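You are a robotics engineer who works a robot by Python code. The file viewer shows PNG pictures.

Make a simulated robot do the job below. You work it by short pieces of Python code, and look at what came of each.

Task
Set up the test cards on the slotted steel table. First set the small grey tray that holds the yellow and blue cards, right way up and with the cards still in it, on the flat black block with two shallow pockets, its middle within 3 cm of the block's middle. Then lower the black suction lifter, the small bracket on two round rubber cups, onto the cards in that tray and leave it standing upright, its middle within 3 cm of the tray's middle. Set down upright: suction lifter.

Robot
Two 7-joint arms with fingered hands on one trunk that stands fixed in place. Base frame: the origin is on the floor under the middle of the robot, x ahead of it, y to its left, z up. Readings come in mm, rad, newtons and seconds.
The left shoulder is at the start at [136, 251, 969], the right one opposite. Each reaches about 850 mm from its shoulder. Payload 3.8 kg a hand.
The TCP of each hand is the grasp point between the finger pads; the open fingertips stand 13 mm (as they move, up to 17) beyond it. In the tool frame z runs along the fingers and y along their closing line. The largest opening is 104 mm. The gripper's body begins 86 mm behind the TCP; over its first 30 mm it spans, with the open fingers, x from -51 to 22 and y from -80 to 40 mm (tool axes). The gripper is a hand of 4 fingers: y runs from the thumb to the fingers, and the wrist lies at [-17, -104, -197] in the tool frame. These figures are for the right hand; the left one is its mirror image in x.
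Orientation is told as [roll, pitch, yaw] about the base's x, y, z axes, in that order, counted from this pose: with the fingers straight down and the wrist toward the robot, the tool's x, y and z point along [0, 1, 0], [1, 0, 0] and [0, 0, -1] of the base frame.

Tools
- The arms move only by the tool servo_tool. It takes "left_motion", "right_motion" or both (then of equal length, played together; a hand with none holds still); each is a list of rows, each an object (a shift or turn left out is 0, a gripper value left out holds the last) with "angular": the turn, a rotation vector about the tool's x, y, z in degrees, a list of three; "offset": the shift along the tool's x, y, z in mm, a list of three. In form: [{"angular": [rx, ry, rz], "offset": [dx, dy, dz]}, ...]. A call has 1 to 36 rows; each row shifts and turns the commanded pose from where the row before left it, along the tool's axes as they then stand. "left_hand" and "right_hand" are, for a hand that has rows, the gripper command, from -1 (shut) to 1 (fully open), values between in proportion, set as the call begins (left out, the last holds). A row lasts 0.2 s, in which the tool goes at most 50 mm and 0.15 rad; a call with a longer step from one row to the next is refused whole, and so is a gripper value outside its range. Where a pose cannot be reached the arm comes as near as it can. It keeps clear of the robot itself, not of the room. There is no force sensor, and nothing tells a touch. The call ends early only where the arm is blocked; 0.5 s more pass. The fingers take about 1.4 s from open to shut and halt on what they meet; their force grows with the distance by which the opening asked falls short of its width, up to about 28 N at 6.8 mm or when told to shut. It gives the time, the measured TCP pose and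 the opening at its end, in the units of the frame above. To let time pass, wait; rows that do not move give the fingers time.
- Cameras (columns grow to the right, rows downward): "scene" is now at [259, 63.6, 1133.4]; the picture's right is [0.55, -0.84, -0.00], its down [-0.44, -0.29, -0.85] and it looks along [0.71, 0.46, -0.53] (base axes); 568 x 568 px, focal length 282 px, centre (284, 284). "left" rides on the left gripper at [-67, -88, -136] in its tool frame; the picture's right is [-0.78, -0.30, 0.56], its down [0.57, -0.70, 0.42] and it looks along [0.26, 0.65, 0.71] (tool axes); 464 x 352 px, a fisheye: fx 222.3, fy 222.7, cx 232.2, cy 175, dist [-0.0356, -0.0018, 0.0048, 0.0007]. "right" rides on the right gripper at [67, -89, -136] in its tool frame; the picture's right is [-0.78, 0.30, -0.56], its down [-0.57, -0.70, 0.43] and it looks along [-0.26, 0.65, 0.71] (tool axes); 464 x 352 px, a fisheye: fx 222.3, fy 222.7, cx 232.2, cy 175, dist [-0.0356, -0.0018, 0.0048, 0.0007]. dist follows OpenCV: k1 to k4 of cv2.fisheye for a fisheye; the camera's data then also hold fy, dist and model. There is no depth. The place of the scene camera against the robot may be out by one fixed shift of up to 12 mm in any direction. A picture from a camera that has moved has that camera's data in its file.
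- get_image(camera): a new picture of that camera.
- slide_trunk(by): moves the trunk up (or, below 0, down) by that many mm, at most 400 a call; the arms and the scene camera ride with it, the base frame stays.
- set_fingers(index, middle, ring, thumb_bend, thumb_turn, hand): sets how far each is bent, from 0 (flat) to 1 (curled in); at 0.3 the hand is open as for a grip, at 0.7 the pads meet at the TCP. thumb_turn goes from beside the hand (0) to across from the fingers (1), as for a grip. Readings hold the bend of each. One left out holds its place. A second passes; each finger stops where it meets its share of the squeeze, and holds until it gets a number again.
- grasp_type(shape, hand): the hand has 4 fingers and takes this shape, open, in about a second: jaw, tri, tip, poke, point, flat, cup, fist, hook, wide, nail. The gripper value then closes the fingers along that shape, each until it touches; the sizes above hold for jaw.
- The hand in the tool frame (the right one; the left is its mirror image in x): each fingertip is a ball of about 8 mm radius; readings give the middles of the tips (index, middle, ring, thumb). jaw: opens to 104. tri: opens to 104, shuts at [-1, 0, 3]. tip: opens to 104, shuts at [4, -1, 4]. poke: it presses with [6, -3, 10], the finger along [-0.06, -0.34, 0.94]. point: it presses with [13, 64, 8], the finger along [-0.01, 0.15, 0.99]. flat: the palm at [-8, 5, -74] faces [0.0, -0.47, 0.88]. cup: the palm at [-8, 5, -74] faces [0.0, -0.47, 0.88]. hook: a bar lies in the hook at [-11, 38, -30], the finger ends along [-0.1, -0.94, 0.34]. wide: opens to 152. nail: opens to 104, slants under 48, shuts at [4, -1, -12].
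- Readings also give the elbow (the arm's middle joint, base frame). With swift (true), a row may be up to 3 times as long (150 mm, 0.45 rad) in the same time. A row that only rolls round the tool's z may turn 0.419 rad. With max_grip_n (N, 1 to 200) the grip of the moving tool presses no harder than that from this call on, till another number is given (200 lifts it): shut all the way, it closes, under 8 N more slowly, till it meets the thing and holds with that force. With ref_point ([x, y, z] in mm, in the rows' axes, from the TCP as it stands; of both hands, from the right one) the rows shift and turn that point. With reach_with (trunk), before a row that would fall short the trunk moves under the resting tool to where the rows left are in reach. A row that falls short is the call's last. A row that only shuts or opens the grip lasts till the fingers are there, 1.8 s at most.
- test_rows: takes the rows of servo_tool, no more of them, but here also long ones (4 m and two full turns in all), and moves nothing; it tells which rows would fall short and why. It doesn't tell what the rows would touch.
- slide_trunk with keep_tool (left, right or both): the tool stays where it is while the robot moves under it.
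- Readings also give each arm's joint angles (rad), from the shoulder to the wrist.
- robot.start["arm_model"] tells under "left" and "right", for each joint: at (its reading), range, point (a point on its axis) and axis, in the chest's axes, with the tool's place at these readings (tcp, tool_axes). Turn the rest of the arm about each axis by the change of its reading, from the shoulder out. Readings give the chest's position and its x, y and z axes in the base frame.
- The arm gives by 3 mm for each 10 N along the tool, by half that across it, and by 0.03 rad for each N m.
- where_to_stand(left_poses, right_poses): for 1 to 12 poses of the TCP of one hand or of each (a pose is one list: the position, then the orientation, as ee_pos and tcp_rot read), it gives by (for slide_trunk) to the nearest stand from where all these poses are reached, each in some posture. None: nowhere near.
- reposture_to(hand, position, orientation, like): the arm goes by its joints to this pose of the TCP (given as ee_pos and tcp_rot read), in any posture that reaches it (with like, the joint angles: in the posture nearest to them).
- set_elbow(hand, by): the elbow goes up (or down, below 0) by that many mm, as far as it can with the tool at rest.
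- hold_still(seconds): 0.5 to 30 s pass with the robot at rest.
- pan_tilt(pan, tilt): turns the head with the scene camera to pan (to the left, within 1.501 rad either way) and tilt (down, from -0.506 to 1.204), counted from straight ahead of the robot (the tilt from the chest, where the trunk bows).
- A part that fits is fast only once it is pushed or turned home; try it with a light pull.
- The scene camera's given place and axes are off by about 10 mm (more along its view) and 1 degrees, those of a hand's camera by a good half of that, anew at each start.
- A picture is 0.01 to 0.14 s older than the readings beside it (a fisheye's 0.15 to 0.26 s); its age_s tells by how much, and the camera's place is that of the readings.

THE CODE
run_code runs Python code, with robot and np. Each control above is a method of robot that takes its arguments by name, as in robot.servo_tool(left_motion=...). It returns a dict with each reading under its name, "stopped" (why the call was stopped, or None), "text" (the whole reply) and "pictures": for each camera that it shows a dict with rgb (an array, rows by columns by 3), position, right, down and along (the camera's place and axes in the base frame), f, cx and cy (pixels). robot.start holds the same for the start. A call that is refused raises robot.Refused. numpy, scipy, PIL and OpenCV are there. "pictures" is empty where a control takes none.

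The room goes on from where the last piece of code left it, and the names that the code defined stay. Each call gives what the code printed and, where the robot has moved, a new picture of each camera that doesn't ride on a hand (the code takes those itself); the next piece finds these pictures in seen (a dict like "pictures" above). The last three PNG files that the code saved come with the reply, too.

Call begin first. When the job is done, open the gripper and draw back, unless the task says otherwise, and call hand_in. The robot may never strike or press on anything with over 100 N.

Request:
begin()

```text
The code runs in /workdir/runs/start0.
time_s: 0.0
left_ee_pos: [363.4, 438.7, 1055.9]
left_tcp_rot: [-0.001, 0.0, 0.0]
left_width: 104.0
left_shape: jaw
left_bend: [0.3, 0.3, 0.3, 0.3, 0.98]
left_fingertips: [[-12.1, 59.4, 3.6], [11.2, 59.9, 3.5], [34.9, 59.4, 1.1], [-0.2, -60.9, 0.7]]
left_joint angles: [0.316, 1.592, 1.171, 2.063, 1.852, -2.018, 0.572]
left_elbow: [145.3, 571.1, 1002.1]
right_ee_pos: [533.8, 57.4, 1028.7]
right_tcp_rot: [0.0, 0.003, -0.003]
right_width: 103.7
right_shape: jaw
right_bend: [0.3, 0.3, 0.3, 0.3, 0.98]
right_fingertips: [[12.4, 59.3, 2.7], [-11.1, 60.2, 3.5], [-34.8, 58.5, 0.6], [0.3, -59.8, 0.9]]
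right_joint angles: [2.435, 0.082, -1.354, 1.555, -1.676, 1.775, -1.691]
right_elbow: [407.9, -248.8, 1144.1]
trunk travel left (down, up): [-125.0, 631.0]
chest position: [119.7, 2.0, 973.2]
chest axes: [[0.9495, -0.0001, -0.3137], [-0.0004, 1.0, -0.0016], [0.3137, 0.0017, 0.9495]]
head pan, tilt: [0.578, 0.552]
at 0 s; pictures: scene
```

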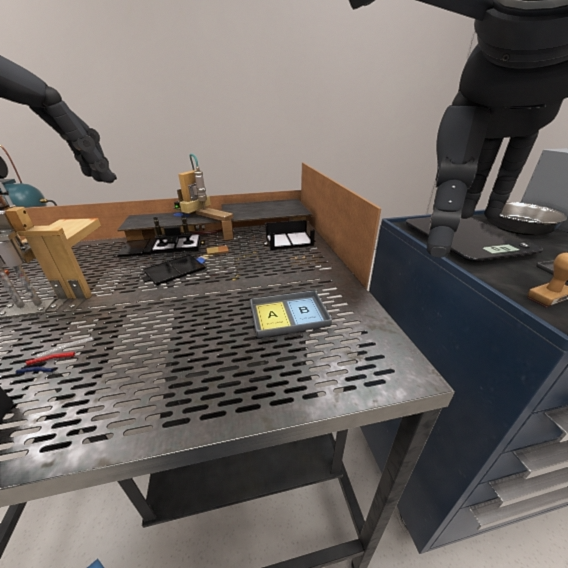

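```python
import numpy as np, cv2
from PIL import Image
s=robot.start
for k,v in s.items():
    if k not in('pictures','text'): print(k,v)
p=s['pictures']
for c in p:
    print(c,{k:v for k,v in p[c].items() if k!='rgb'})
def save(img,name,scale=1,crop=None):
    if crop: img=img[crop[1]:crop[3],crop[0]:crop[2]]
    im=Image.fromarray(img)
    if scale!=1: im=im.resize((int(im.width*scale),int(im.height*scale)),Image.BICUBIC)
    im.save(name)
save(p['scene']['rgb'],'a.png',4,(100,140,380,360))
```

```text
stopped None
time_s 0.0
left_ee_pos [363.4, 438.7, 1055.9]
left_tcp_rot [-0.001, 0.0, 0.0]
left_width 104.0
left_shape jaw
left_bend [0.3, 0.3, 0.3, 0.3, 0.98]
left_fingertips [[-12.1, 59.4, 3.6], [11.2, 59.9, 3.5], [34.9, 59.4, 1.1], [-0.2, -60.9, 0.7]]
left_joint angles [0.316, 1.592, 1.171, 2.063, 1.852, -2.018, 0.572]
left_elbow [145.3, 571.1, 1002.1]
right_ee_pos [533.8, 57.4, 1028.7]
right_tcp_rot [0.0, 0.003, -0.003]
right_width 103.7
right_shape jaw
right_bend [0.3, 0.3, 0.3, 0.3, 0.98]
right_fingertips [[12.4, 59.3, 2.7], [-11.1, 60.2, 3.5], [-34.8, 58.5, 0.6], [0.3, -59.8, 0.9]]
right_joint angles [2.435, 0.082, -1.354, 1.555, -1.676, 1.775, -1.691]
right_elbow [407.9, -248.8, 1144.1]
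trunk travel left (down, up) [-125.0, 631.0]
chest position [119.7, 2.0, 973.2]
chest axes [[0.9495, -0.0001, -0.3137], [-0.0004, 1.0, -0.0016], [0.3137, 0.0017, 0.9495]]
head pan, tilt [0.578, 0.552]
arm_model {'left': {'at': [0.31608, 1.59139, 1.17094, 2.0628, 1.8511, -2.0183, 0.57194], 'range': [[-1.15192, 2.96706], [-0.40143, 2.56563], [-2.56563, 2.56563], [0.03491, 2.51327], [-2.86234, 2.86234], [-2.00713, 2.00713], [-3.00197, 3.00197]], 'point': [[15.6, 180.0, 0.3], [15.6, 249.1, 0.4], [14.9, 345.8, 2.5], [15.7, 570.8, 36.7], [23.6, 549.9, 133.9], [38.5, 450.6, 309.6], [83.8, 450.8, 278.5]], 'axis': [[0.0005, -1.0, -0.0015], [0.9492, 0.0, 0.3148], [0.007, -0.9998, -0.0211], [0.9968, 0.0086, -0.0795], [-0.0735, 0.4903, -0.8685], [-0.306, -0.8399, -0.4483], [-0.824, -0.0023, 0.5666]], 'slides': [False, False, False, False, False, False, False], 'tcp': [199.8, 434.4, 156.3], 'tool_axes': [[-0.0009, 1.0, 0.0027], [0.9484, 0.0, 0.317], [0.317, 0.0028, -0.9484]]}, 'right': {'at': [2.43404, 0.08273, -1.3542, 1.55526, -1.67621, 1.77587, -1.6907], 'range': [[-1.15192, 2.96706], [-0.40143, 2.56563], [-2.56563, 2.56563], [0.03491, 2.51327], [-2.86234, 2.86234], [-2.00713, 2.00713], [-3.00197, 3.00197]], 'point': [[15.8, -183.2, -0.3], [15.8, -252.2, -0.4], [78.2, -260.3, 73.1], [220.3, -250.4, 250.6], [229.7, -160.8, 293.4], [209.0, 35.8, 336.7], [254.3, 35.9, 305.5]], 'axis': [[0.0005, -1.0, -0.0015], [0.7627, 0.0014, -0.6467], [0.6446, -0.0836, 0.76], [-0.7563, -0.2155, 0.6177], [-0.1021, 0.9715, 0.2139], [-0.563, 0.1208, -0.8176], [0.8237, 0.0018, -0.567]], 'slides': [False, False, False, False, False, False, False], 'tcp': [370.3, 53.1, 183.3], 'tool_axes': [[-0.0009, 1.0, 0.002], [0.9485, 0.0002, 0.3166], [0.3166, 0.0022, -0.9485]]}}
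scene {'position': array([ 259. ,   63.6, 1133.4]), 'right': array([ 0.5469, -0.8372, -0.0009]), 'down': array([-0.4422, -0.2879, -0.8494]), 'along': array([ 0.7109,  0.4649, -0.5277]), 'f': 281.8, 'cx': 284.0, 'cy': 284.0, 'age_s': 0.047}
right {'position': array([ 446.9,  125.7, 1164.8]), 'right': array([ 0.2967, -0.7746,  0.5585]), 'down': array([-0.7011, -0.5738, -0.4234]), 'along': array([ 0.6484, -0.2659, -0.7133]), 'f': 222.3, 'cx': 232.2, 'cy': 175.0, 'fy': 222.7, 'dist': array([-0.0356, -0.0018,  0.0048,  0.0007]), 'model': 'fisheye', 'age_s': 0.173}
left {'position': array([ 275. ,  370.6, 1192. ]), 'right': array([-0.2961, -0.7758, -0.5573]), 'down': array([-0.7016,  0.5725, -0.4242]), 'along': array([ 0.6481,  0.2654, -0.7138]), 'f': 222.3, 'cx': 232.2, 'cy': 175.0, 'fy': 222.7, 'dist': array([-0.0356, -0.0018,  0.0048,  0.0007]), 'model': 'fisheye', 'age_s': 0.244}
at 0 s; pictures: a.png
```

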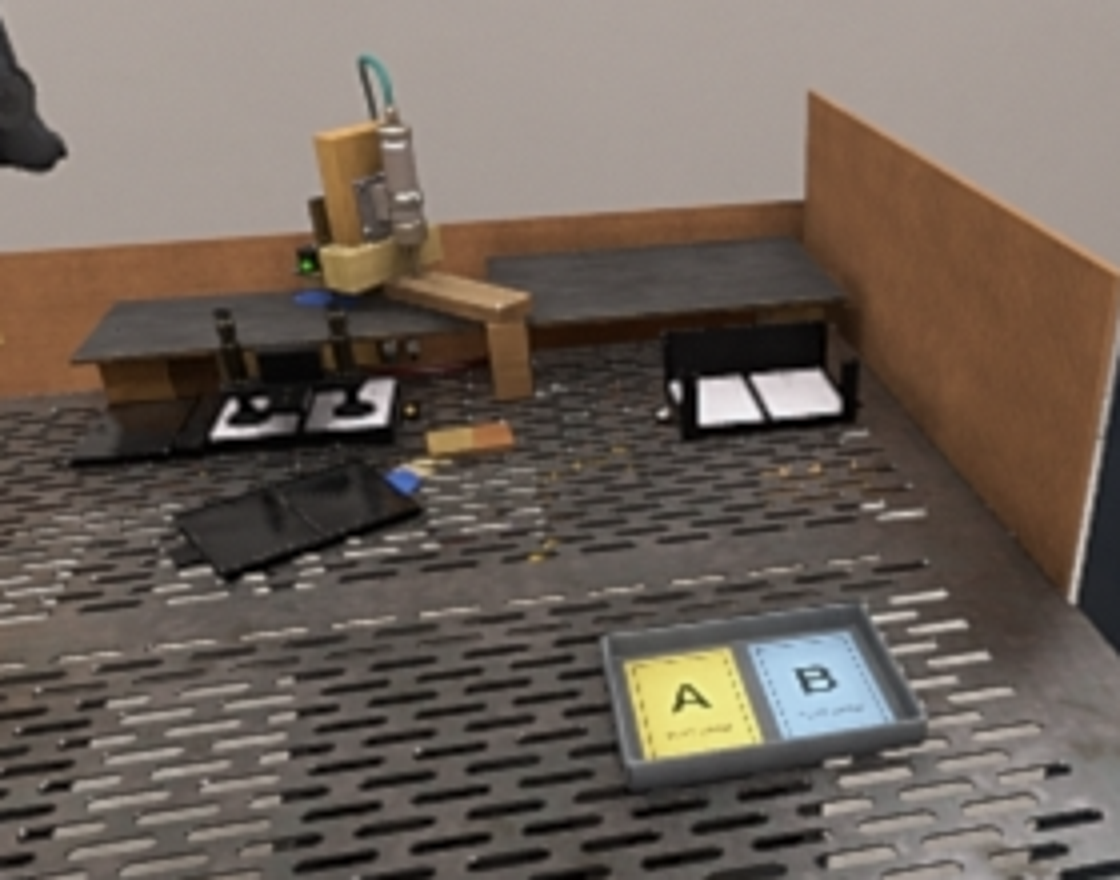

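```python
save(p['left']['rgb'],'l.png',2)
save(p['right']['rgb'],'r.png',2)
save(p['scene']['rgb'],'a.png',2)
```

```text
at 0 s; pictures: l.png, r.png, a.png
```

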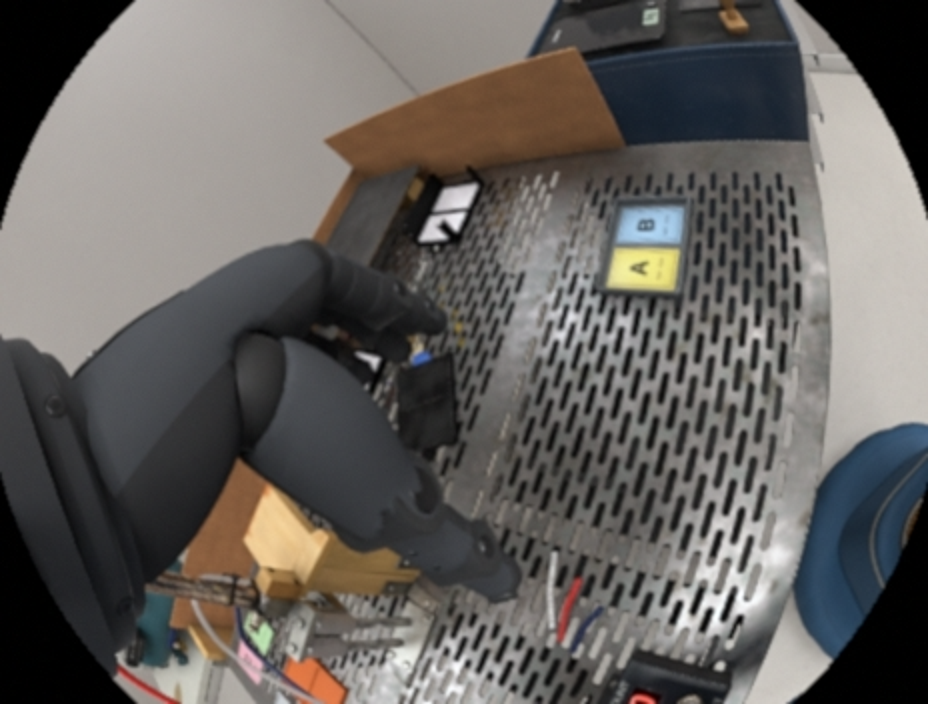

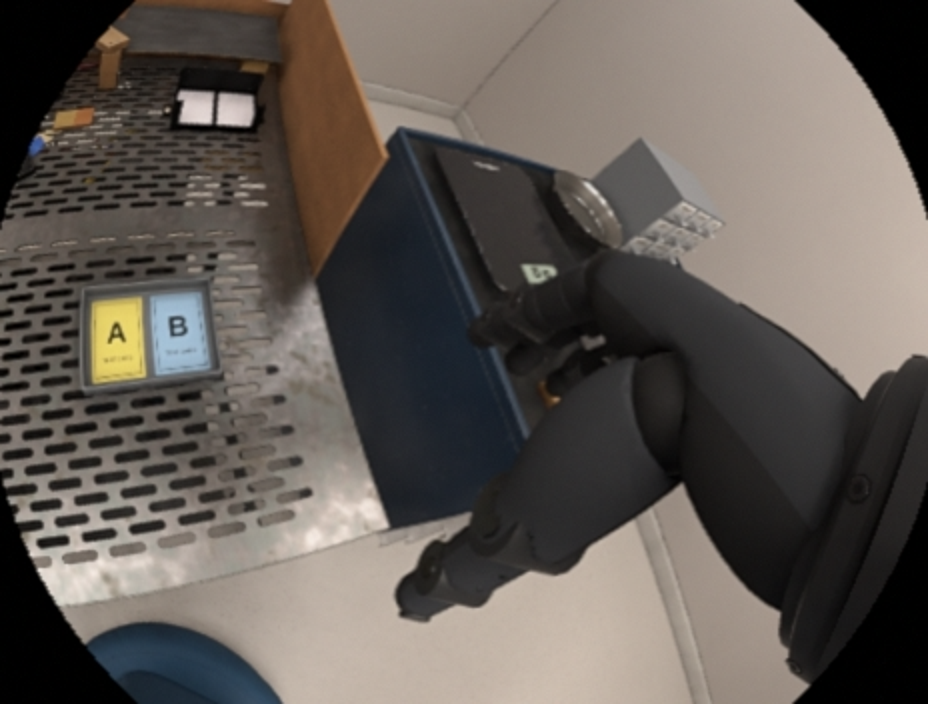

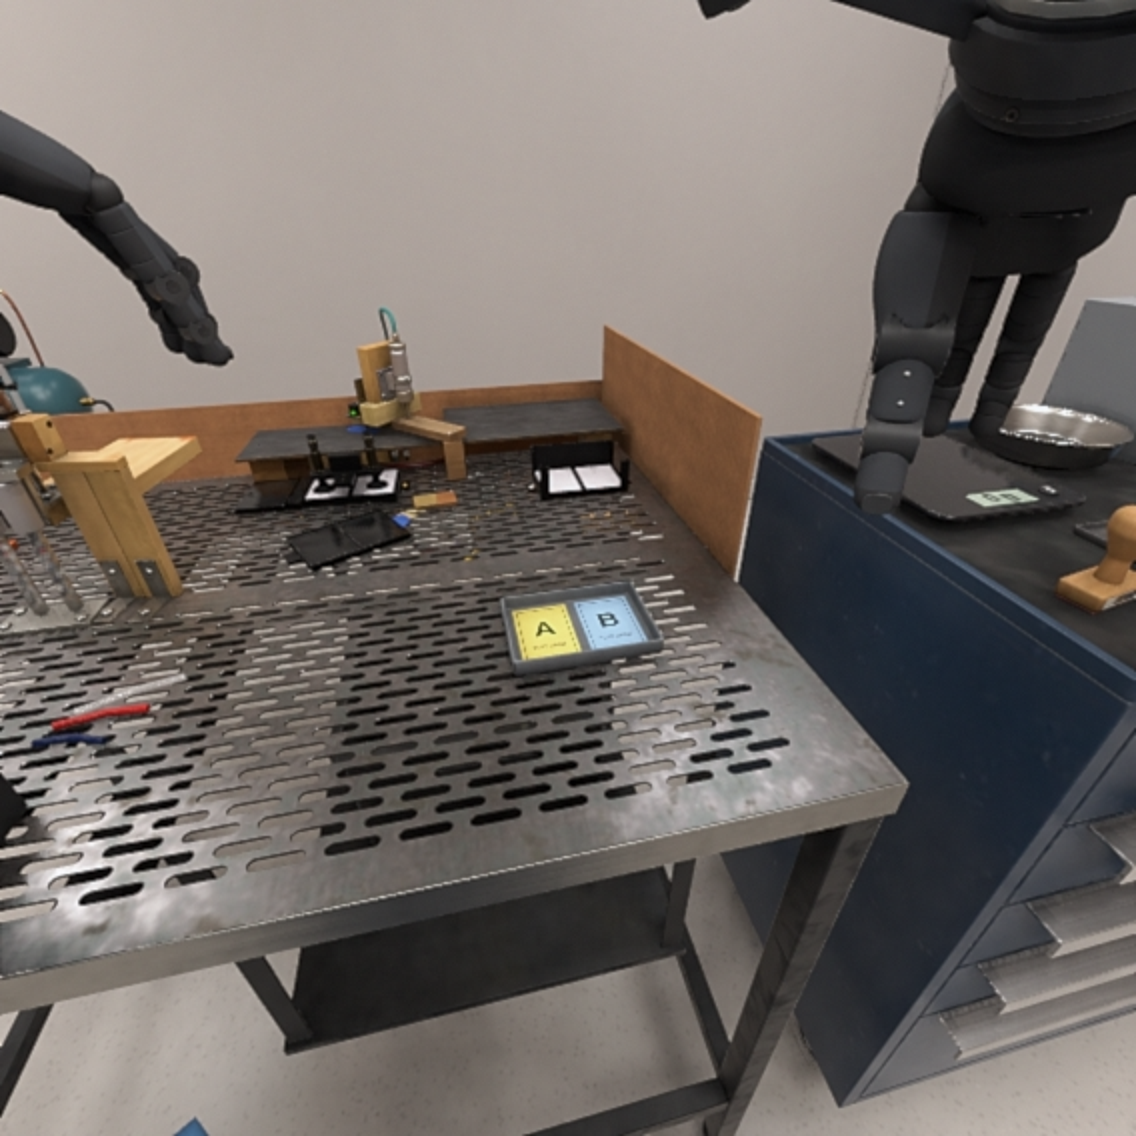

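```python
from scipy.spatial.transform import Rotation as Rot
def ray(c,u,v):
    if c.get('model')=='fisheye':
        x=(u-c['cx'])/c['f']; y=(v-c['cy'])/c['fy']
        rd=np.hypot(x,y); th=rd; k=c['dist']
        for _ in range(20):
            th=rd/(1+k[0]*th**2+k[1]*th**4+k[2]*th**6+k[3]*th**8)
        if rd<1e-9: d=np.array([0,0,1.])
        else: d=np.array([np.sin(th)*x/rd,np.sin(th)*y/rd,np.cos(th)])
    else:
        d=np.array([(u-c['cx'])/c['f'],(v-c['cy'])/c['f'],1.])
    w=d[0]*np.array(c['right'])+d[1]*np.array(c['down'])+d[2]*np.array(c['along'])
    return np.array(c['position'],float),w/np.linalg.norm(w)
def proj(c,P):
    P=np.array(P,float)-c['position']
    x,y,z=P@c['right'],P@c['down'],P@c['along']
    if c.get('model')=='fisheye':
        r=np.hypot(x,y); th=np.arctan2(r,z); k=c['dist']
        rd=th*(1+k[0]*th**2+k[1]*th**4+k[2]*th**6+k[3]*th**8)
        return np.array([c['cx']+c['f']*rd*x/r,c['cy']+c['fy']*rd*y/r])
    return np.array([c['cx']+c['f']*x/z,c['cy']+c['f']*y/z])
def tri(obs):
    A=np.zeros((3,3));b=np.zeros(3);rs=[]
    for c,u,v in obs:
        o,d=ray(c,u,v);M=np.eye(3)-np.outer(d,d);A+=M;b+=M@o;rs.append((o,M))
    X=np.linalg.solve(A,b)
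    return X.round(1),[round(float(np.linalg.norm(M@(X-o))),1) for o,M in rs]
def onz(c,u,v,z):
    o,d=ray(c,u,v);return (o+d*(z-o[2])/d[2]).round(1)
S,L,R=p['scene'],p['left'],p['right']
sc=[(250.75,298.75),(315.5,291),(331.2,320),(257,332)]
rc=[(82,285),(210,279),(220,372),(82,388)]
lc=[(598,290),(613,202),(692,199),(682,296)]
for a,b,c in zip(sc,rc,lc):
    print(tri([(S,*a),(R,b[0]/2,b[1]/2),(L,c[0]/2,c[1]/2)]), tri([(R,b[0]/2,b[1]/2),(L,c[0]/2,c[1]/2)]))
print('table corner',tri([(S,453,391),(R,388/2,527/2),(L,808/2,141/2)]))
```

```text
(array([561.1, 338.1, 837.9]), [13.4, 10.8, 9.2]) (array([563.9, 342.5, 819.2]), [4.7, 4.7])
(array([650.4, 254.4, 834.5]), [13.5, 15.0, 10.3]) (array([660.1, 255.5, 811.5]), [8.8, 8.8])
(array([580.4, 190. , 842.4]), [12.8, 11.4, 10.6]) (array([587.6, 187.7, 818.1]), [5.4, 5.4])
(array([498.5, 275.3, 836.3]), [13.8, 11.3, 10.6]) (array([499.4, 277.1, 814.5]), [4.9, 4.9])
table corner (array([548.2,  13.4, 838.3]), [9.1, 9.6, 10.6])
at 0 s; pictures: none, as the robot has not moved
```

```python
for z in (800,820):
  print(z)
  for n,uv in dict(blk1=(144.5,269),blk2=(189,255),blk3=(205,267),blk4=(157,284),cup1=(162,243),cup2=(188,242),tray=(290,311),wood=(75,297),shelf=(228,238)).items():
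    print(n,onz(S,*uv,z))
def topview(c,z,x0,x1,y0,y1,res=1.0):
    xs=np.arange(x1,x0,-res); ys=np.arange(y1,y0,-res)
    X,Y=np.meshgrid(xs,ys,indexing='ij')
    P=np.stack([X,Y,np.full_like(X,z)],-1)-c['position']
    x,y,zz=P@c['right'],P@c['down'],P@c['along']
    if c.get('model')=='fisheye':
        r=np.hypot(x,y); th=np.arctan2(r,zz); k=c['dist']
        rd=th*(1+k[0]*th**2+k[1]*th**4+k[2]*th**6+k[3]*th**8)
        u=c['cx']+c['f']*rd*x/r; v=c['cy']+c['fy']*rd*y/r
    else:
        u=c['cx']+c['f']*x/zz; v=c['cy']+c['f']*y/zz
        u[zz<=0]=-1
    return cv2.remap(c['rgb'],u.astype(np.float32),v.astype(np.float32),cv2.INTER_CUBIC)
def grid(img,x0,x1,y0,y1,res,step=100):
    img=img.copy()
    for x in range(int(np.ceil(x0/step)*step),int(x1),step):
        r=int((x1-x)/res); cv2.line(img,(0,r),(img.shape[1],r),(0,255,0),1); cv2.putText(img,'x%d'%x,(2,r-2),0,0.45,(255,255,0),1)
    for y in range(int(np.ceil(y0/step)*step),int(y1),step):
        cc=int((y1-y)/res); cv2.line(img,(cc,0),(cc,img.shape[0]),(0,255,0),1); cv2.putText(img,'y%d'%y,(cc+2,12),0,0.45,(255,255,0),1)
    return img
a=(100,1100,-100,1000)
save(grid(topview(S,820,*a),*a,1),'a.png')
```

```text
800
blk1 [579.7 682.4 800. ]
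blk2 [692.5 652.2 800. ]
blk3 [668.  565.6 800. ]
blk4 [552.6 596.1 800. ]
cup1 [703.7 781.4 800. ]
cup2 [750.2 723.3 800. ]
tray [631.3 293.2 800. ]
wood [426.7 695.1 800. ]
shelf [837.2 645.1 800. ]
820
blk1 [560.5 645.3 820. ]
blk2 [666.5 616.9 820. ]
blk3 [643.5 535.5 820. ]
blk4 [535.  564.2 820. ]
cup1 [677.  738.4 820. ]
cup2 [720.7 683.7 820. ]
tray [609.  279.4 820. ]
wood [416.7 657.2 820. ]
shelf [802.5 610.2 820. ]
at 0 s; pictures: a.png
```

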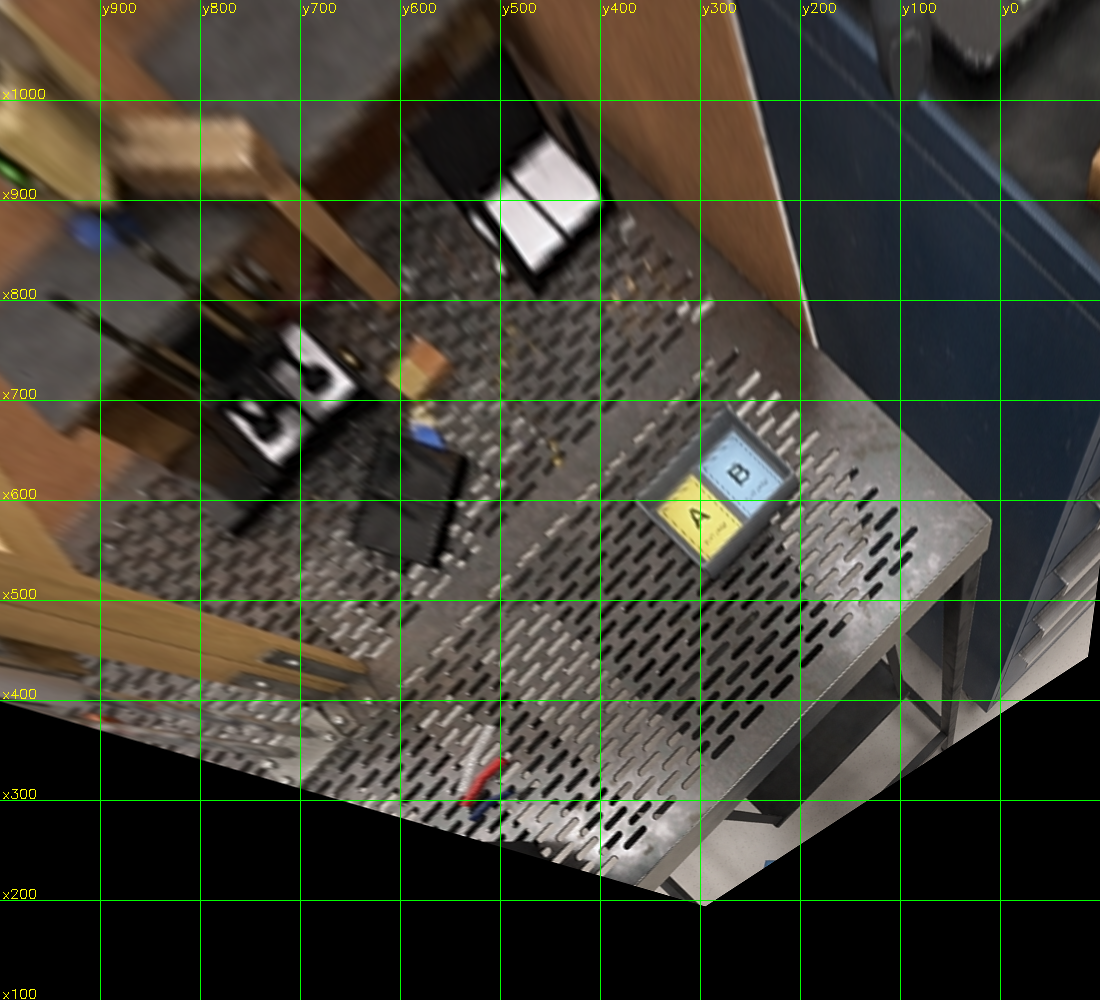

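```python
r=robot.pan_tilt(1.05,0.5)
print(r['text'])
S2=r['pictures']['scene'] if r['pictures'] else robot.get_image(camera='scene')['pictures']['scene']
save(S2['rgb'],'a.png',2)
```

```text
Traceback (most recent call last):
  File "code5", line 2, in <module>
    r=robot.pan_tilt(1.05,0.5)
TypeError: Robot.__getattr__.<locals>.call() takes 0 positional arguments but 2 were given
at 0 s; pictures: none, as the robot has not moved
```

```python
r=robot.pan_tilt(pan=1.05,tilt=0.5)
print(r['text'])
S2=r['pictures']['scene'] if r['pictures'] else robot.get_image(camera='scene')['pictures']['scene']
save(S2['rgb'],'a.png',2)
```

```text
time_s: 1.3
left_ee_pos: [363.6, 438.6, 1056.1]
left_tcp_rot: [-0.003, 0.002, 0.0]
left_width: 104.0
left_shape: jaw
left_bend: [0.3, 0.3, 0.3, 0.3, 0.98]
left_fingertips: [[-12.1, 59.4, 3.6], [11.2, 59.9, 3.5], [34.9, 59.4, 1.1], [-0.2, -60.9, 0.7]]
left_joint angles: [0.316, 1.592, 1.171, 2.061, 1.852, -2.018, 0.572]
left_elbow: [145.3, 571.1, 1002.1]
right_ee_pos: [533.3, 57.5, 1028.4]
right_tcp_rot: [0.0, 0.003, -0.003]
right_width: 103.7
right_shape: jaw
right_bend: [0.3, 0.3, 0.3, 0.3, 0.98]
right_fingertips: [[12.4, 59.3, 2.7], [-11.1, 60.2, 3.5], [-34.8, 58.5, 0.6], [0.3, -59.8, 0.9]]
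right_joint angles: [2.435, 0.082, -1.354, 1.555, -1.676, 1.777, -1.689]
right_elbow: [407.0, -248.6, 1143.2]
trunk travel left (down, up): [-125.0, 631.0]
chest position: [119.6, 2.0, 973.2]
chest axes: [[0.9495, -0.0005, -0.3137], [0.0, 1.0, -0.0017], [0.3137, 0.0016, 0.9495]]
head pan, tilt: [1.051, 0.499]
at 1 s; pictures: scene, a.png
```

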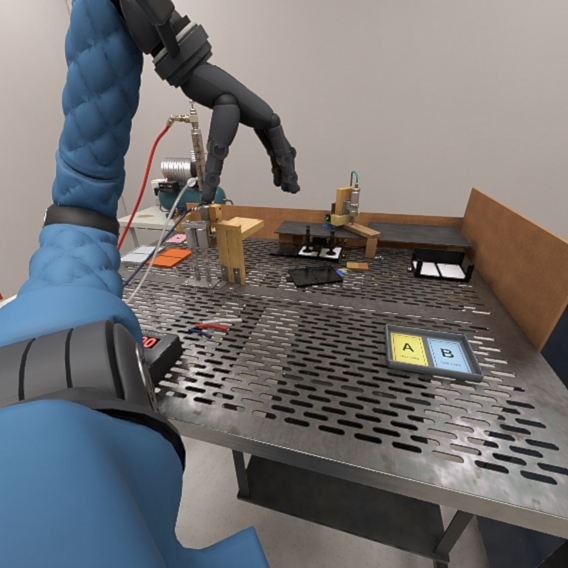

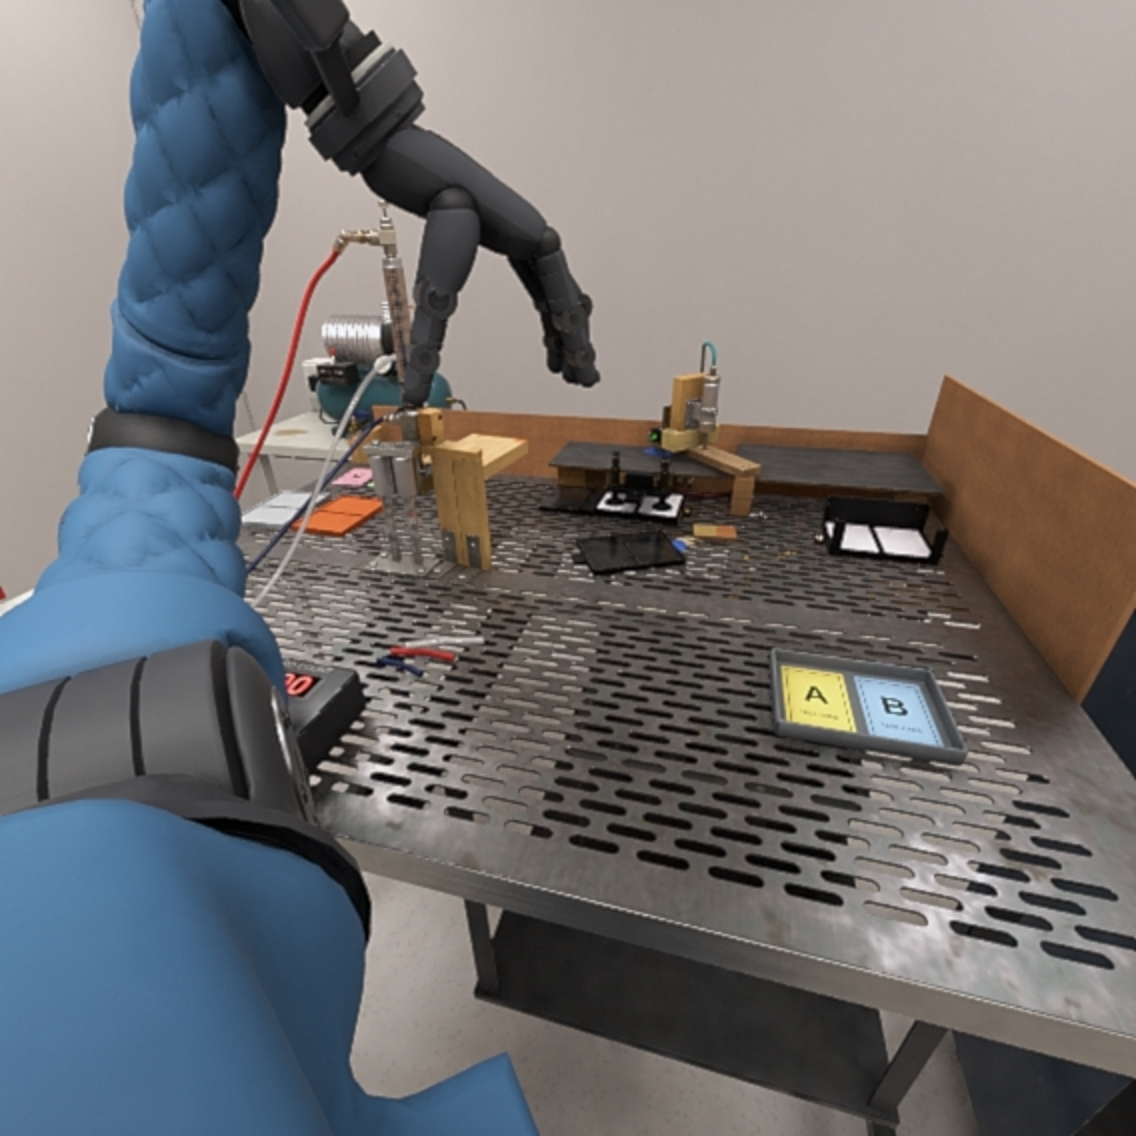

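```python
R0=np.array([[0,1,0],[1,0,0],[0,0,-1.]]).T
def rpy2R(rpy): return Rot.from_euler('xyz',rpy).as_matrix()@R0
def R2rpy(Rm): return Rot.from_matrix(Rm@R0.T).as_euler('xyz')
ST={'r':r}
def upd(r): ST['r']=r; return r
def pose(h): r=ST['r']; return np.array(r[h+'_ee_pos'],float),rpy2R(r[h+'_tcp_rot'])
def rows_to(p0,Ra,p1,Rb,step=35,astep=0.11,n=None):
    rv=Rot.from_matrix(Ra.T@Rb).as_rotvec()
    if n is None: n=int(max(1,np.ceil(np.linalg.norm(p1-p0)/step),np.ceil(np.linalg.norm(rv)/astep)))
    rows=[];Rc=Ra.copy();dR=Rot.from_rotvec(rv/n).as_matrix()
    for i in range(n):
        rows.append({'offset':[float(x) for x in Rc.T@((p1-p0)/n)],'angular':[float(x) for x in np.degrees(rv/n)]})
        Rc=Rc@dR
    return rows
def brief(r,h='left'):
    print('t',r['time_s'],'stopped',r['stopped'],'pos',r[h+'_ee_pos'],'rot',r[h+'_tcp_rot'],'w',r[h+'_width'],'elbow',r[h+'_elbow'],'q',r[h+'_joint angles'])
def mkrows(h,pos,Rb=None,step=35,astep=0.11):
    p0,Ra=pose(h)
    if Rb is None: Rb=Ra
    Rb=np.array(Rb,float)
    if Rb.shape==(3,): Rb=rpy2R(Rb)
    return rows_to(p0,Ra,np.array(pos,float),Rb,step,astep)
def move(h,pos,Rb=None,step=35,astep=0.11,grip=None,**kw):
    rows=mkrows(h,pos,Rb,step,astep)
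    for i in range(0,len(rows),36):
        a={h+'_motion':rows[i:i+36]}
        if grip is not None: a[h+'_hand']=grip
        r=upd(robot.servo_tool(**a,**kw))
        if r['stopped']: break
    brief(r,h); return r
def test(h,pos,Rb=None):
    rows=mkrows(h,pos,Rb)
    r=robot.test_rows(**{h+'_motion':rows}); print(r['text']); return r
PICS=[]
def snap(cam):
    r=robot.get_image(camera=cam); c=r['pictures'][cam]; c=dict(c); c['name']=cam
    rr=ST['r']
    if cam!='scene':
        c['tp'],c['tR']=pose(cam)
    PICS.append(c); return c
r=upd(robot.slide_trunk(by=150)); print(r['text'])
r=upd(robot.pan_tilt(pan=0.8,tilt=0.7))
c=snap('scene'); save(c['rgb'],'a.png',2); print({k:v for k,v in c.items() if k!='rgb'})
```

```text
time_s: 3.8
left_ee_pos: [366.2, 438.1, 1204.5]
left_tcp_rot: [-0.001, 0.002, 0.0]
left_width: 104.0
left_shape: jaw
left_bend: [0.3, 0.3, 0.3, 0.3, 0.98]
left_fingertips: [[-12.1, 59.4, 3.6], [11.2, 59.9, 3.5], [34.9, 59.4, 1.1], [-0.2, -60.9, 0.7]]
left_joint angles: [0.529, 1.738, 0.531, 1.977, 1.824, -1.738, 0.494]
left_elbow: [71.7, 566.6, 1196.1]
right_ee_pos: [535.5, 57.7, 1176.7]
right_tcp_rot: [0.003, 0.005, 0.001]
right_width: 103.7
right_shape: jaw
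right_bend: [0.3, 0.3, 0.3, 0.3, 0.98]
right_fingertips: [[12.4, 59.3, 2.7], [-11.1, 60.2, 3.5], [-34.6, 60.4, 0.2], [0.3, -59.8, 0.9]]
right_joint angles: [2.262, 0.056, -1.449, 1.354, -1.698, 1.658, -1.852]
right_elbow: [351.0, -239.6, 1290.3]
trunk travel left (down, up): [-275.0, 481.0]
chest position: [60.4, 1.0, 1123.4]
chest axes: [[0.9881, -0.0003, -0.154], [0.0, 1.0, -0.0017], [0.154, 0.0017, 0.9881]]
head pan, tilt: [1.051, 0.499]
{'position': array([ 160.3,   78.1, 1273.3]), 'right': array([ 0.7185, -0.6956, -0.0011]), 'down': array([-0.45  , -0.4636, -0.7632]), 'along': array([ 0.5304,  0.5489, -0.6461]), 'f': 281.8, 'cx': 284.0, 'cy': 284.0, 'age_s': 0.031, 'name': 'scene'}
at 5 s; pictures: scene, a.png
```

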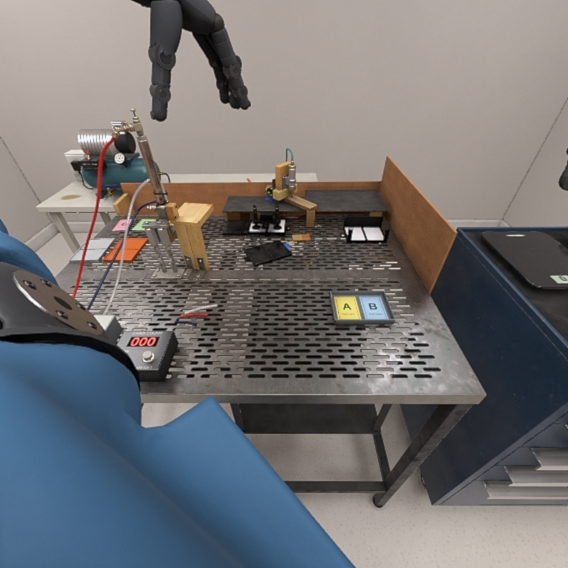

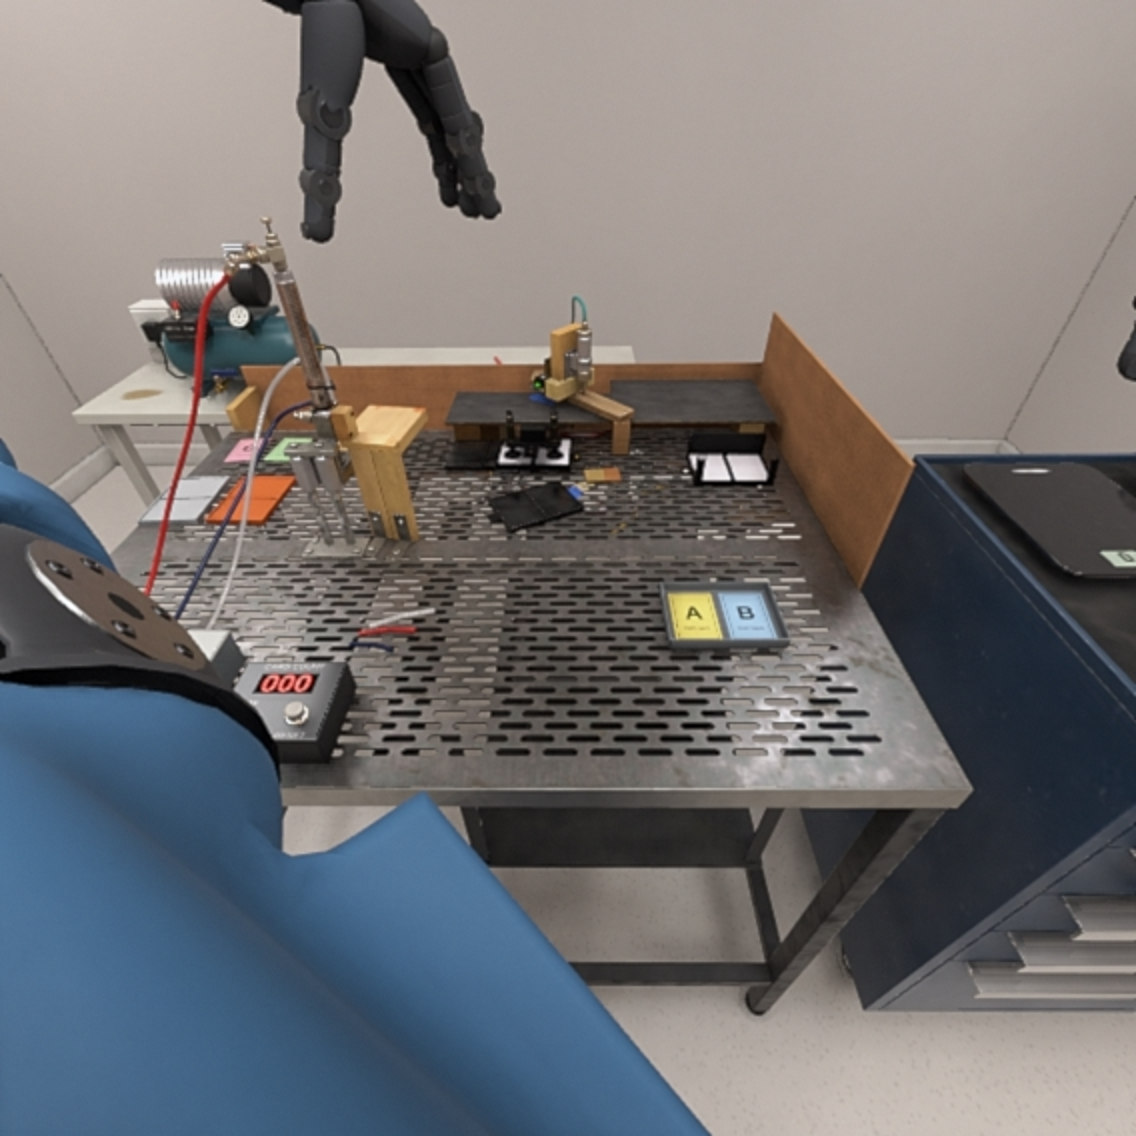

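```python
S3=c
print('cyl top',tri([(S2,192,101.5),(S3,133,109)]))
print('wood top corner',tri([(S2,264,219.5),(S3,213,204.5)]))
print('back cyl top',tri([(S2,354.5,171.5),(S3,289,148.5),(S,192.5,154)]))
print('table corner',tri([(S,453,391),(S3,485.5,395)]))
print('tray c',tri([(S,250.75,298.75),(S3,330.5,292),(S2,386,324.5)]))
test('left',[480,380,1100],[0,0,0.8])
```

```text
cyl top (array([ 378.1,  702.5, 1184.2]), [1.6, 1.6])
wood top corner (array([531.2, 744.9, 937.4]), [0.6, 0.6])
back cyl top (array([ 832.9,  749.8, 1028.6]), [6.6, 2.3, 6.3])
table corner (array([519.3,  21.8, 880. ]), [2.0, 2.0])
tray c (array([593.8, 365.8, 822.2]), [5.6, 3.5, 6.7])
every row is in reach
left fingertips at the last pose, as now bent (base frame): [[529.0, 412.0, 1099.0], [513.0, 429.0, 1098.0], [496.0, 446.0, 1102.0], [438.0, 335.0, 1101.0]]
at 5 s; pictures: scene
```

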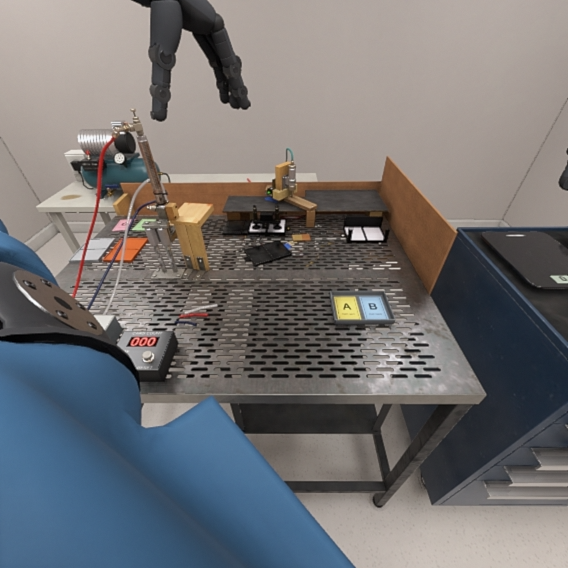

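```python
c0=snap('left')
move('left',[480,380,1100],[0,0,0.8])
c1=snap('left'); save(c1['rgb'],'a.png',2)
move('left',[560,500,1050],[0,0,0.8])
c2=snap('left'); save(c2['rgb'],'b.png',2)
```

```text
t 7.6 stopped None pos [479.0, 378.4, 1100.9] rot [-0.002, 0.001, 0.798] w 104.0 elbow [146.2, 485.1, 1329.1] q [-0.054, 2.281, 0.475, 2.079, 1.611, -1.382, 1.616]
t 9.1 stopped None pos [560.3, 501.0, 1050.7] rot [-0.002, 0.003, 0.797] w 104.0 elbow [183.1, 507.8, 1289.6] q [-0.281, 2.185, 0.386, 1.696, 1.478, -1.164, 1.314]
at 9 s; pictures: scene, a.png, b.png
```

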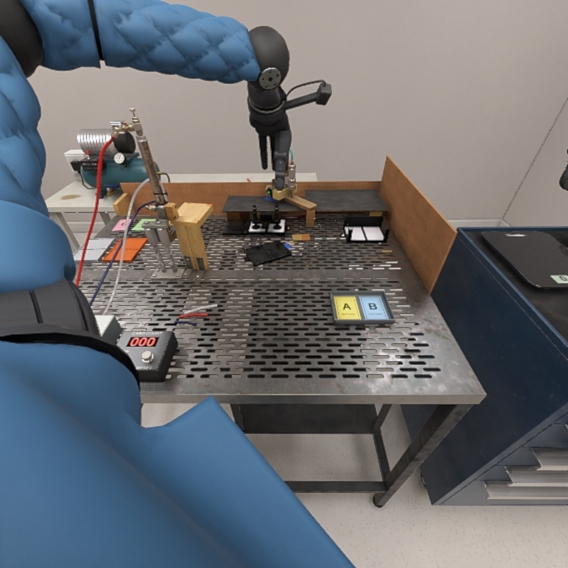

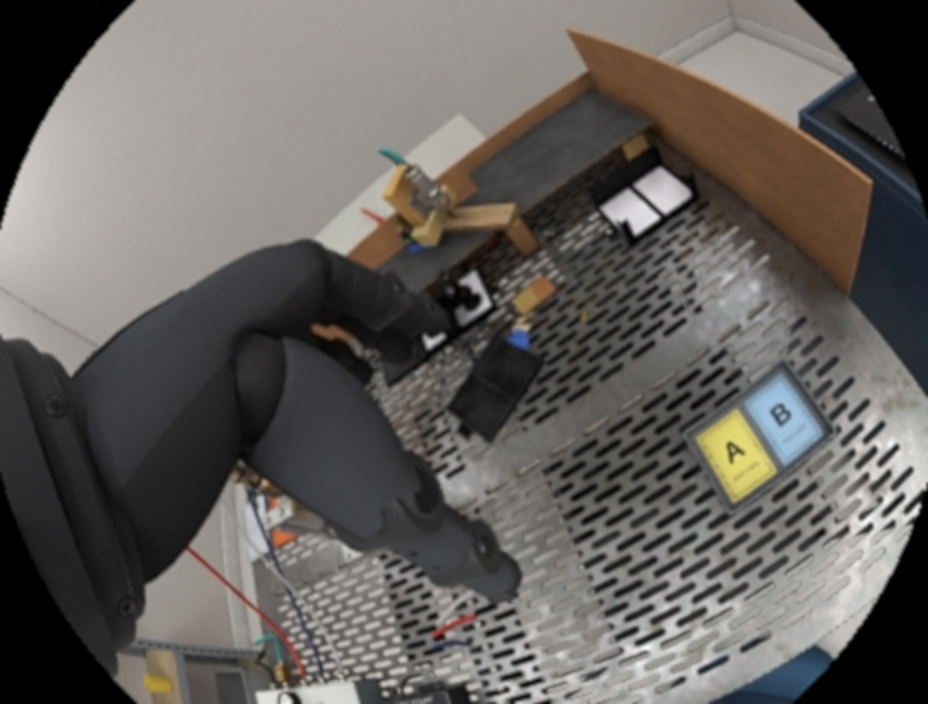

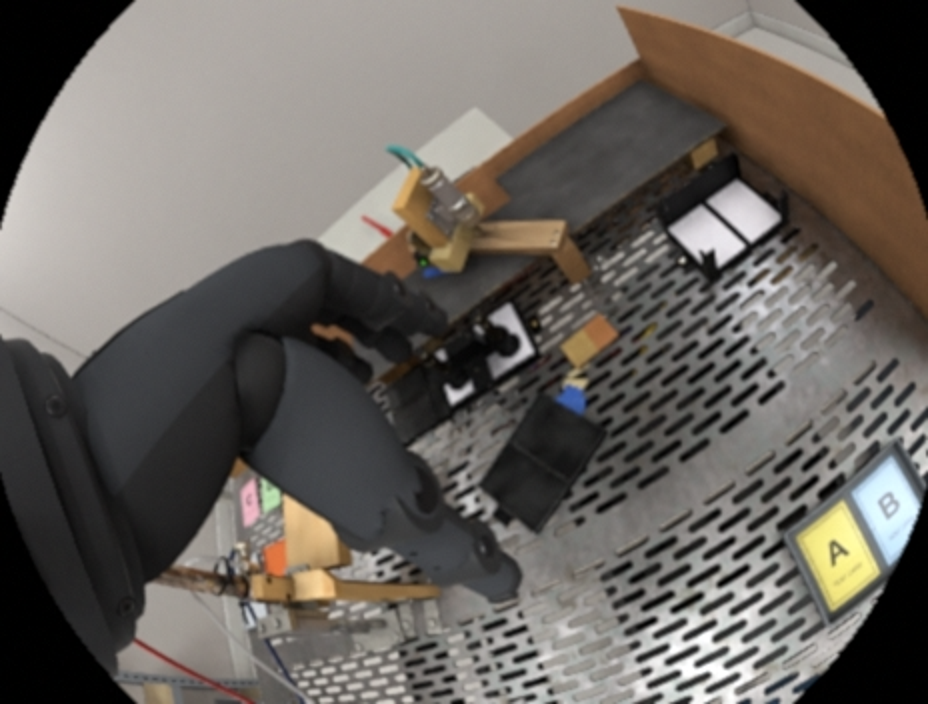

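```python
move('left',[590,600,970],[0,0,0.8])
c3=snap('left'); save(c3['rgb'],'a.png',2.5)
move('left',[560,560,950],[0,0,1.3])
c4=snap('left'); save(c4['rgb'],'b.png',2.5)
```

```text
t 10.3 stopped None pos [590.5, 600.8, 973.4] rot [0.004, 0.001, 0.803] w 104.0 elbow [209.5, 521.2, 1240.5] q [-0.536, 2.119, 0.375, 1.4, 1.457, -0.925, 1.127]
t 11.7 stopped None pos [559.4, 560.0, 949.1] rot [-0.002, -0.008, 1.304] w 104.0 elbow [236.5, 495.7, 1260.4] q [-0.567, 2.25, 0.326, 1.564, 1.41, -1.189, 1.822]
at 12 s; pictures: scene, a.png, b.png
```

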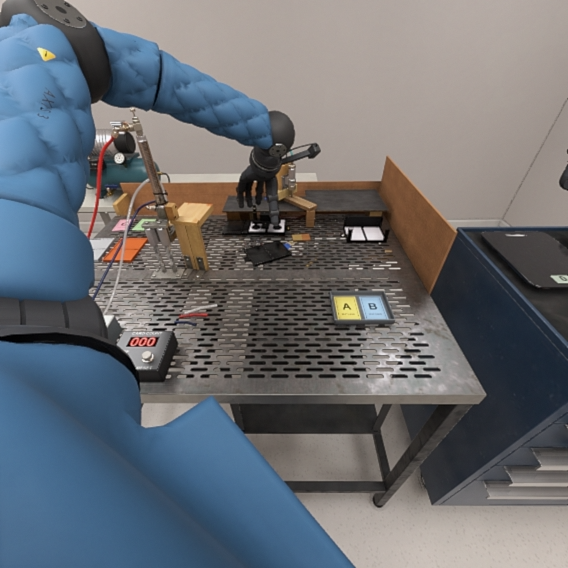

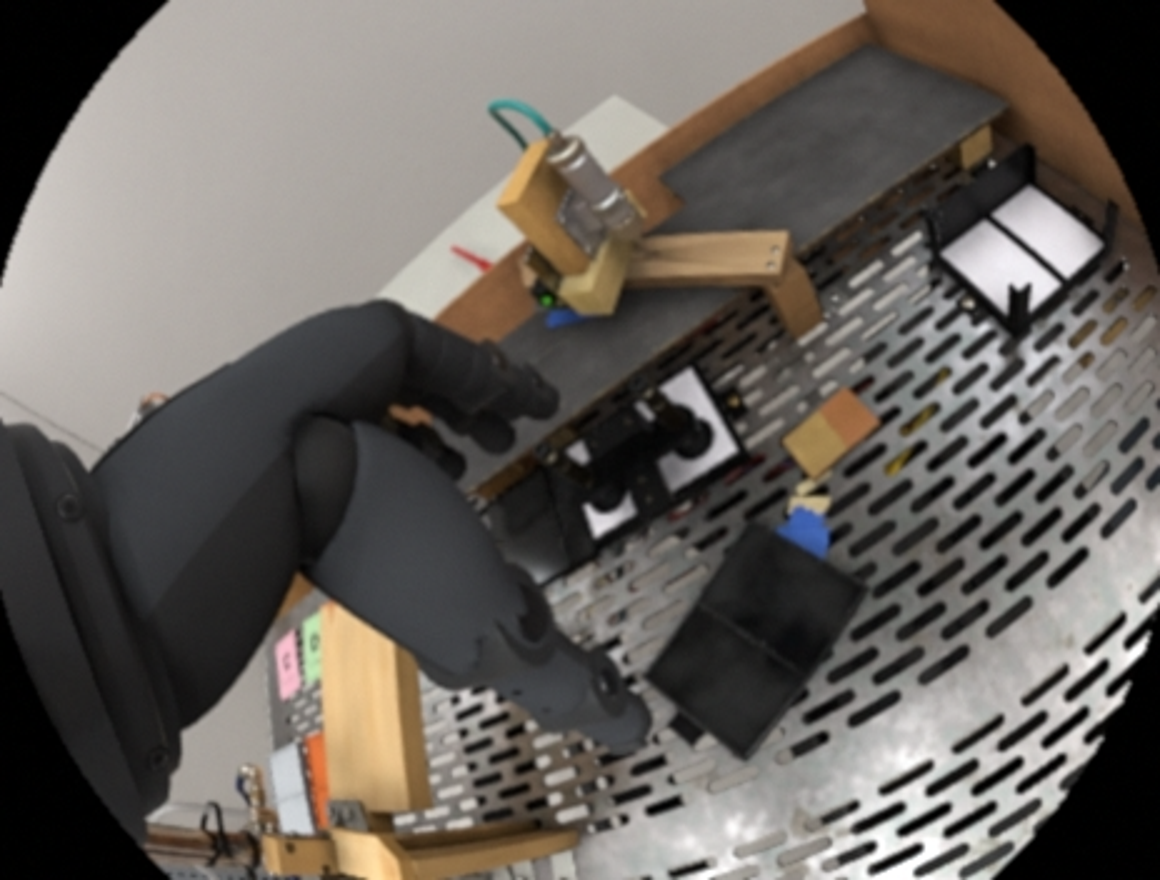

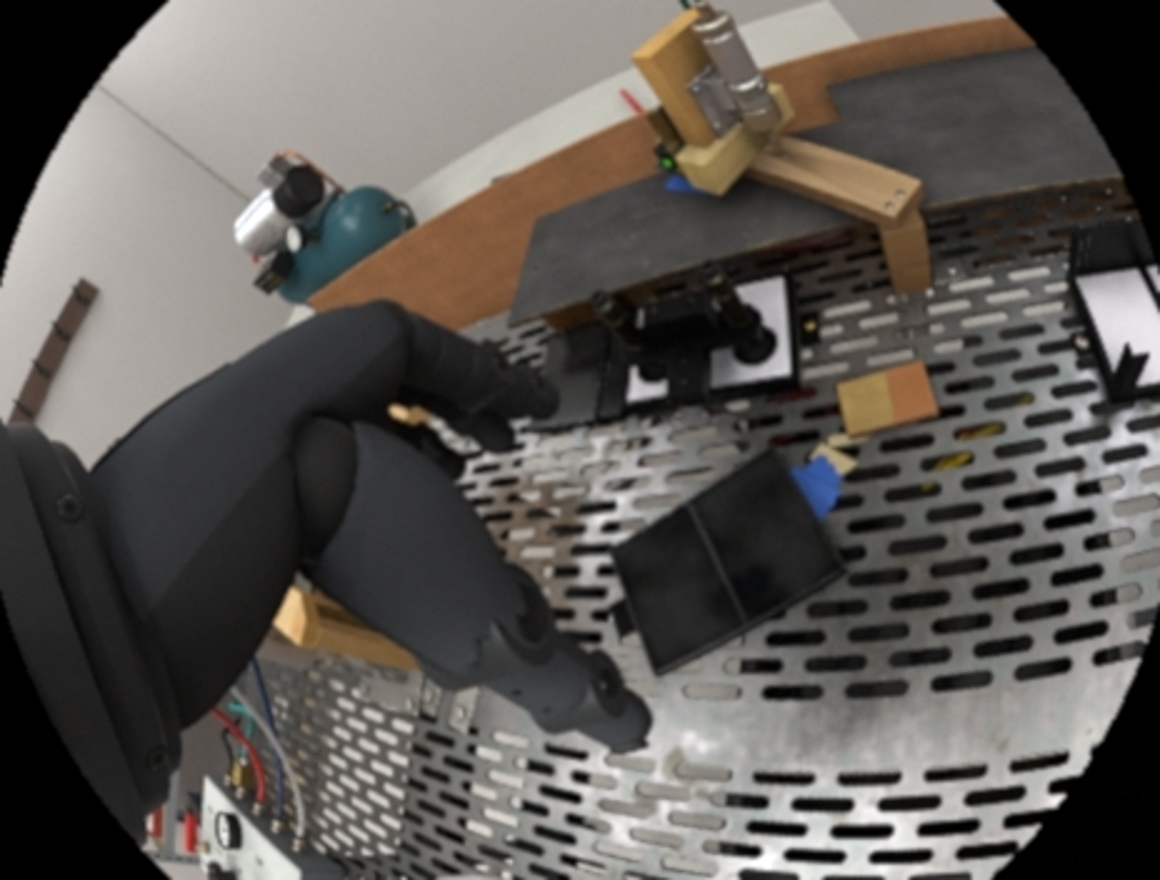

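```python
def projN(c,P):
    P=P-c['position']
    x,y,zz=P@c['right'],P@c['down'],P@c['along']
    if c.get('model')=='fisheye':
        r=np.hypot(x,y)+1e-9; th=np.arctan2(r,zz); k=c['dist']
        rd=th*(1+k[0]*th**2+k[1]*th**4+k[2]*th**6+k[3]*th**8)
        return c['cx']+c['f']*rd*x/r, c['cy']+c['fy']*rd*y/r
    return c['cx']+c['f']*x/zz, c['cy']+c['f']*y/zz
def look(c,P,half=90,n=800,gamma=0.5,up=(0,0,1)):
    P=np.array(P,float);a=P-c['position'];d=np.linalg.norm(a);a/=d
    rt=np.cross(a,up);rt/=np.linalg.norm(rt);dn=np.cross(a,rt)
    f=n/2/half*d
    U,V=np.meshgrid(np.arange(n),np.arange(n))
    W=c['position']+a*100+((U-n/2)/f)[...,None]*rt*100+((V-n/2)/f)[...,None]*dn*100
    u,v=projN(c,W)
    im=cv2.remap(c['rgb'],u.astype(np.float32),v.astype(np.float32),cv2.INTER_CUBIC)
    im=(255*(im/255.)**gamma).astype(np.uint8)
    return dict(rgb=im,position=c['position'],right=rt,down=dn,along=a,f=f,cx=n/2,cy=n/2)
LP=[690,705,850]
save(np.hstack([look(c3,LP,n=700)['rgb'],look(c4,LP,n=700)['rgb']]),'a.png')
save(np.hstack([look(S,[700,715,850],n=700)['rgb'],look(S2,[700,715,850],n=700)['rgb']]),'b.png')
```

```text
at 12 s; pictures: a.png, b.png
```

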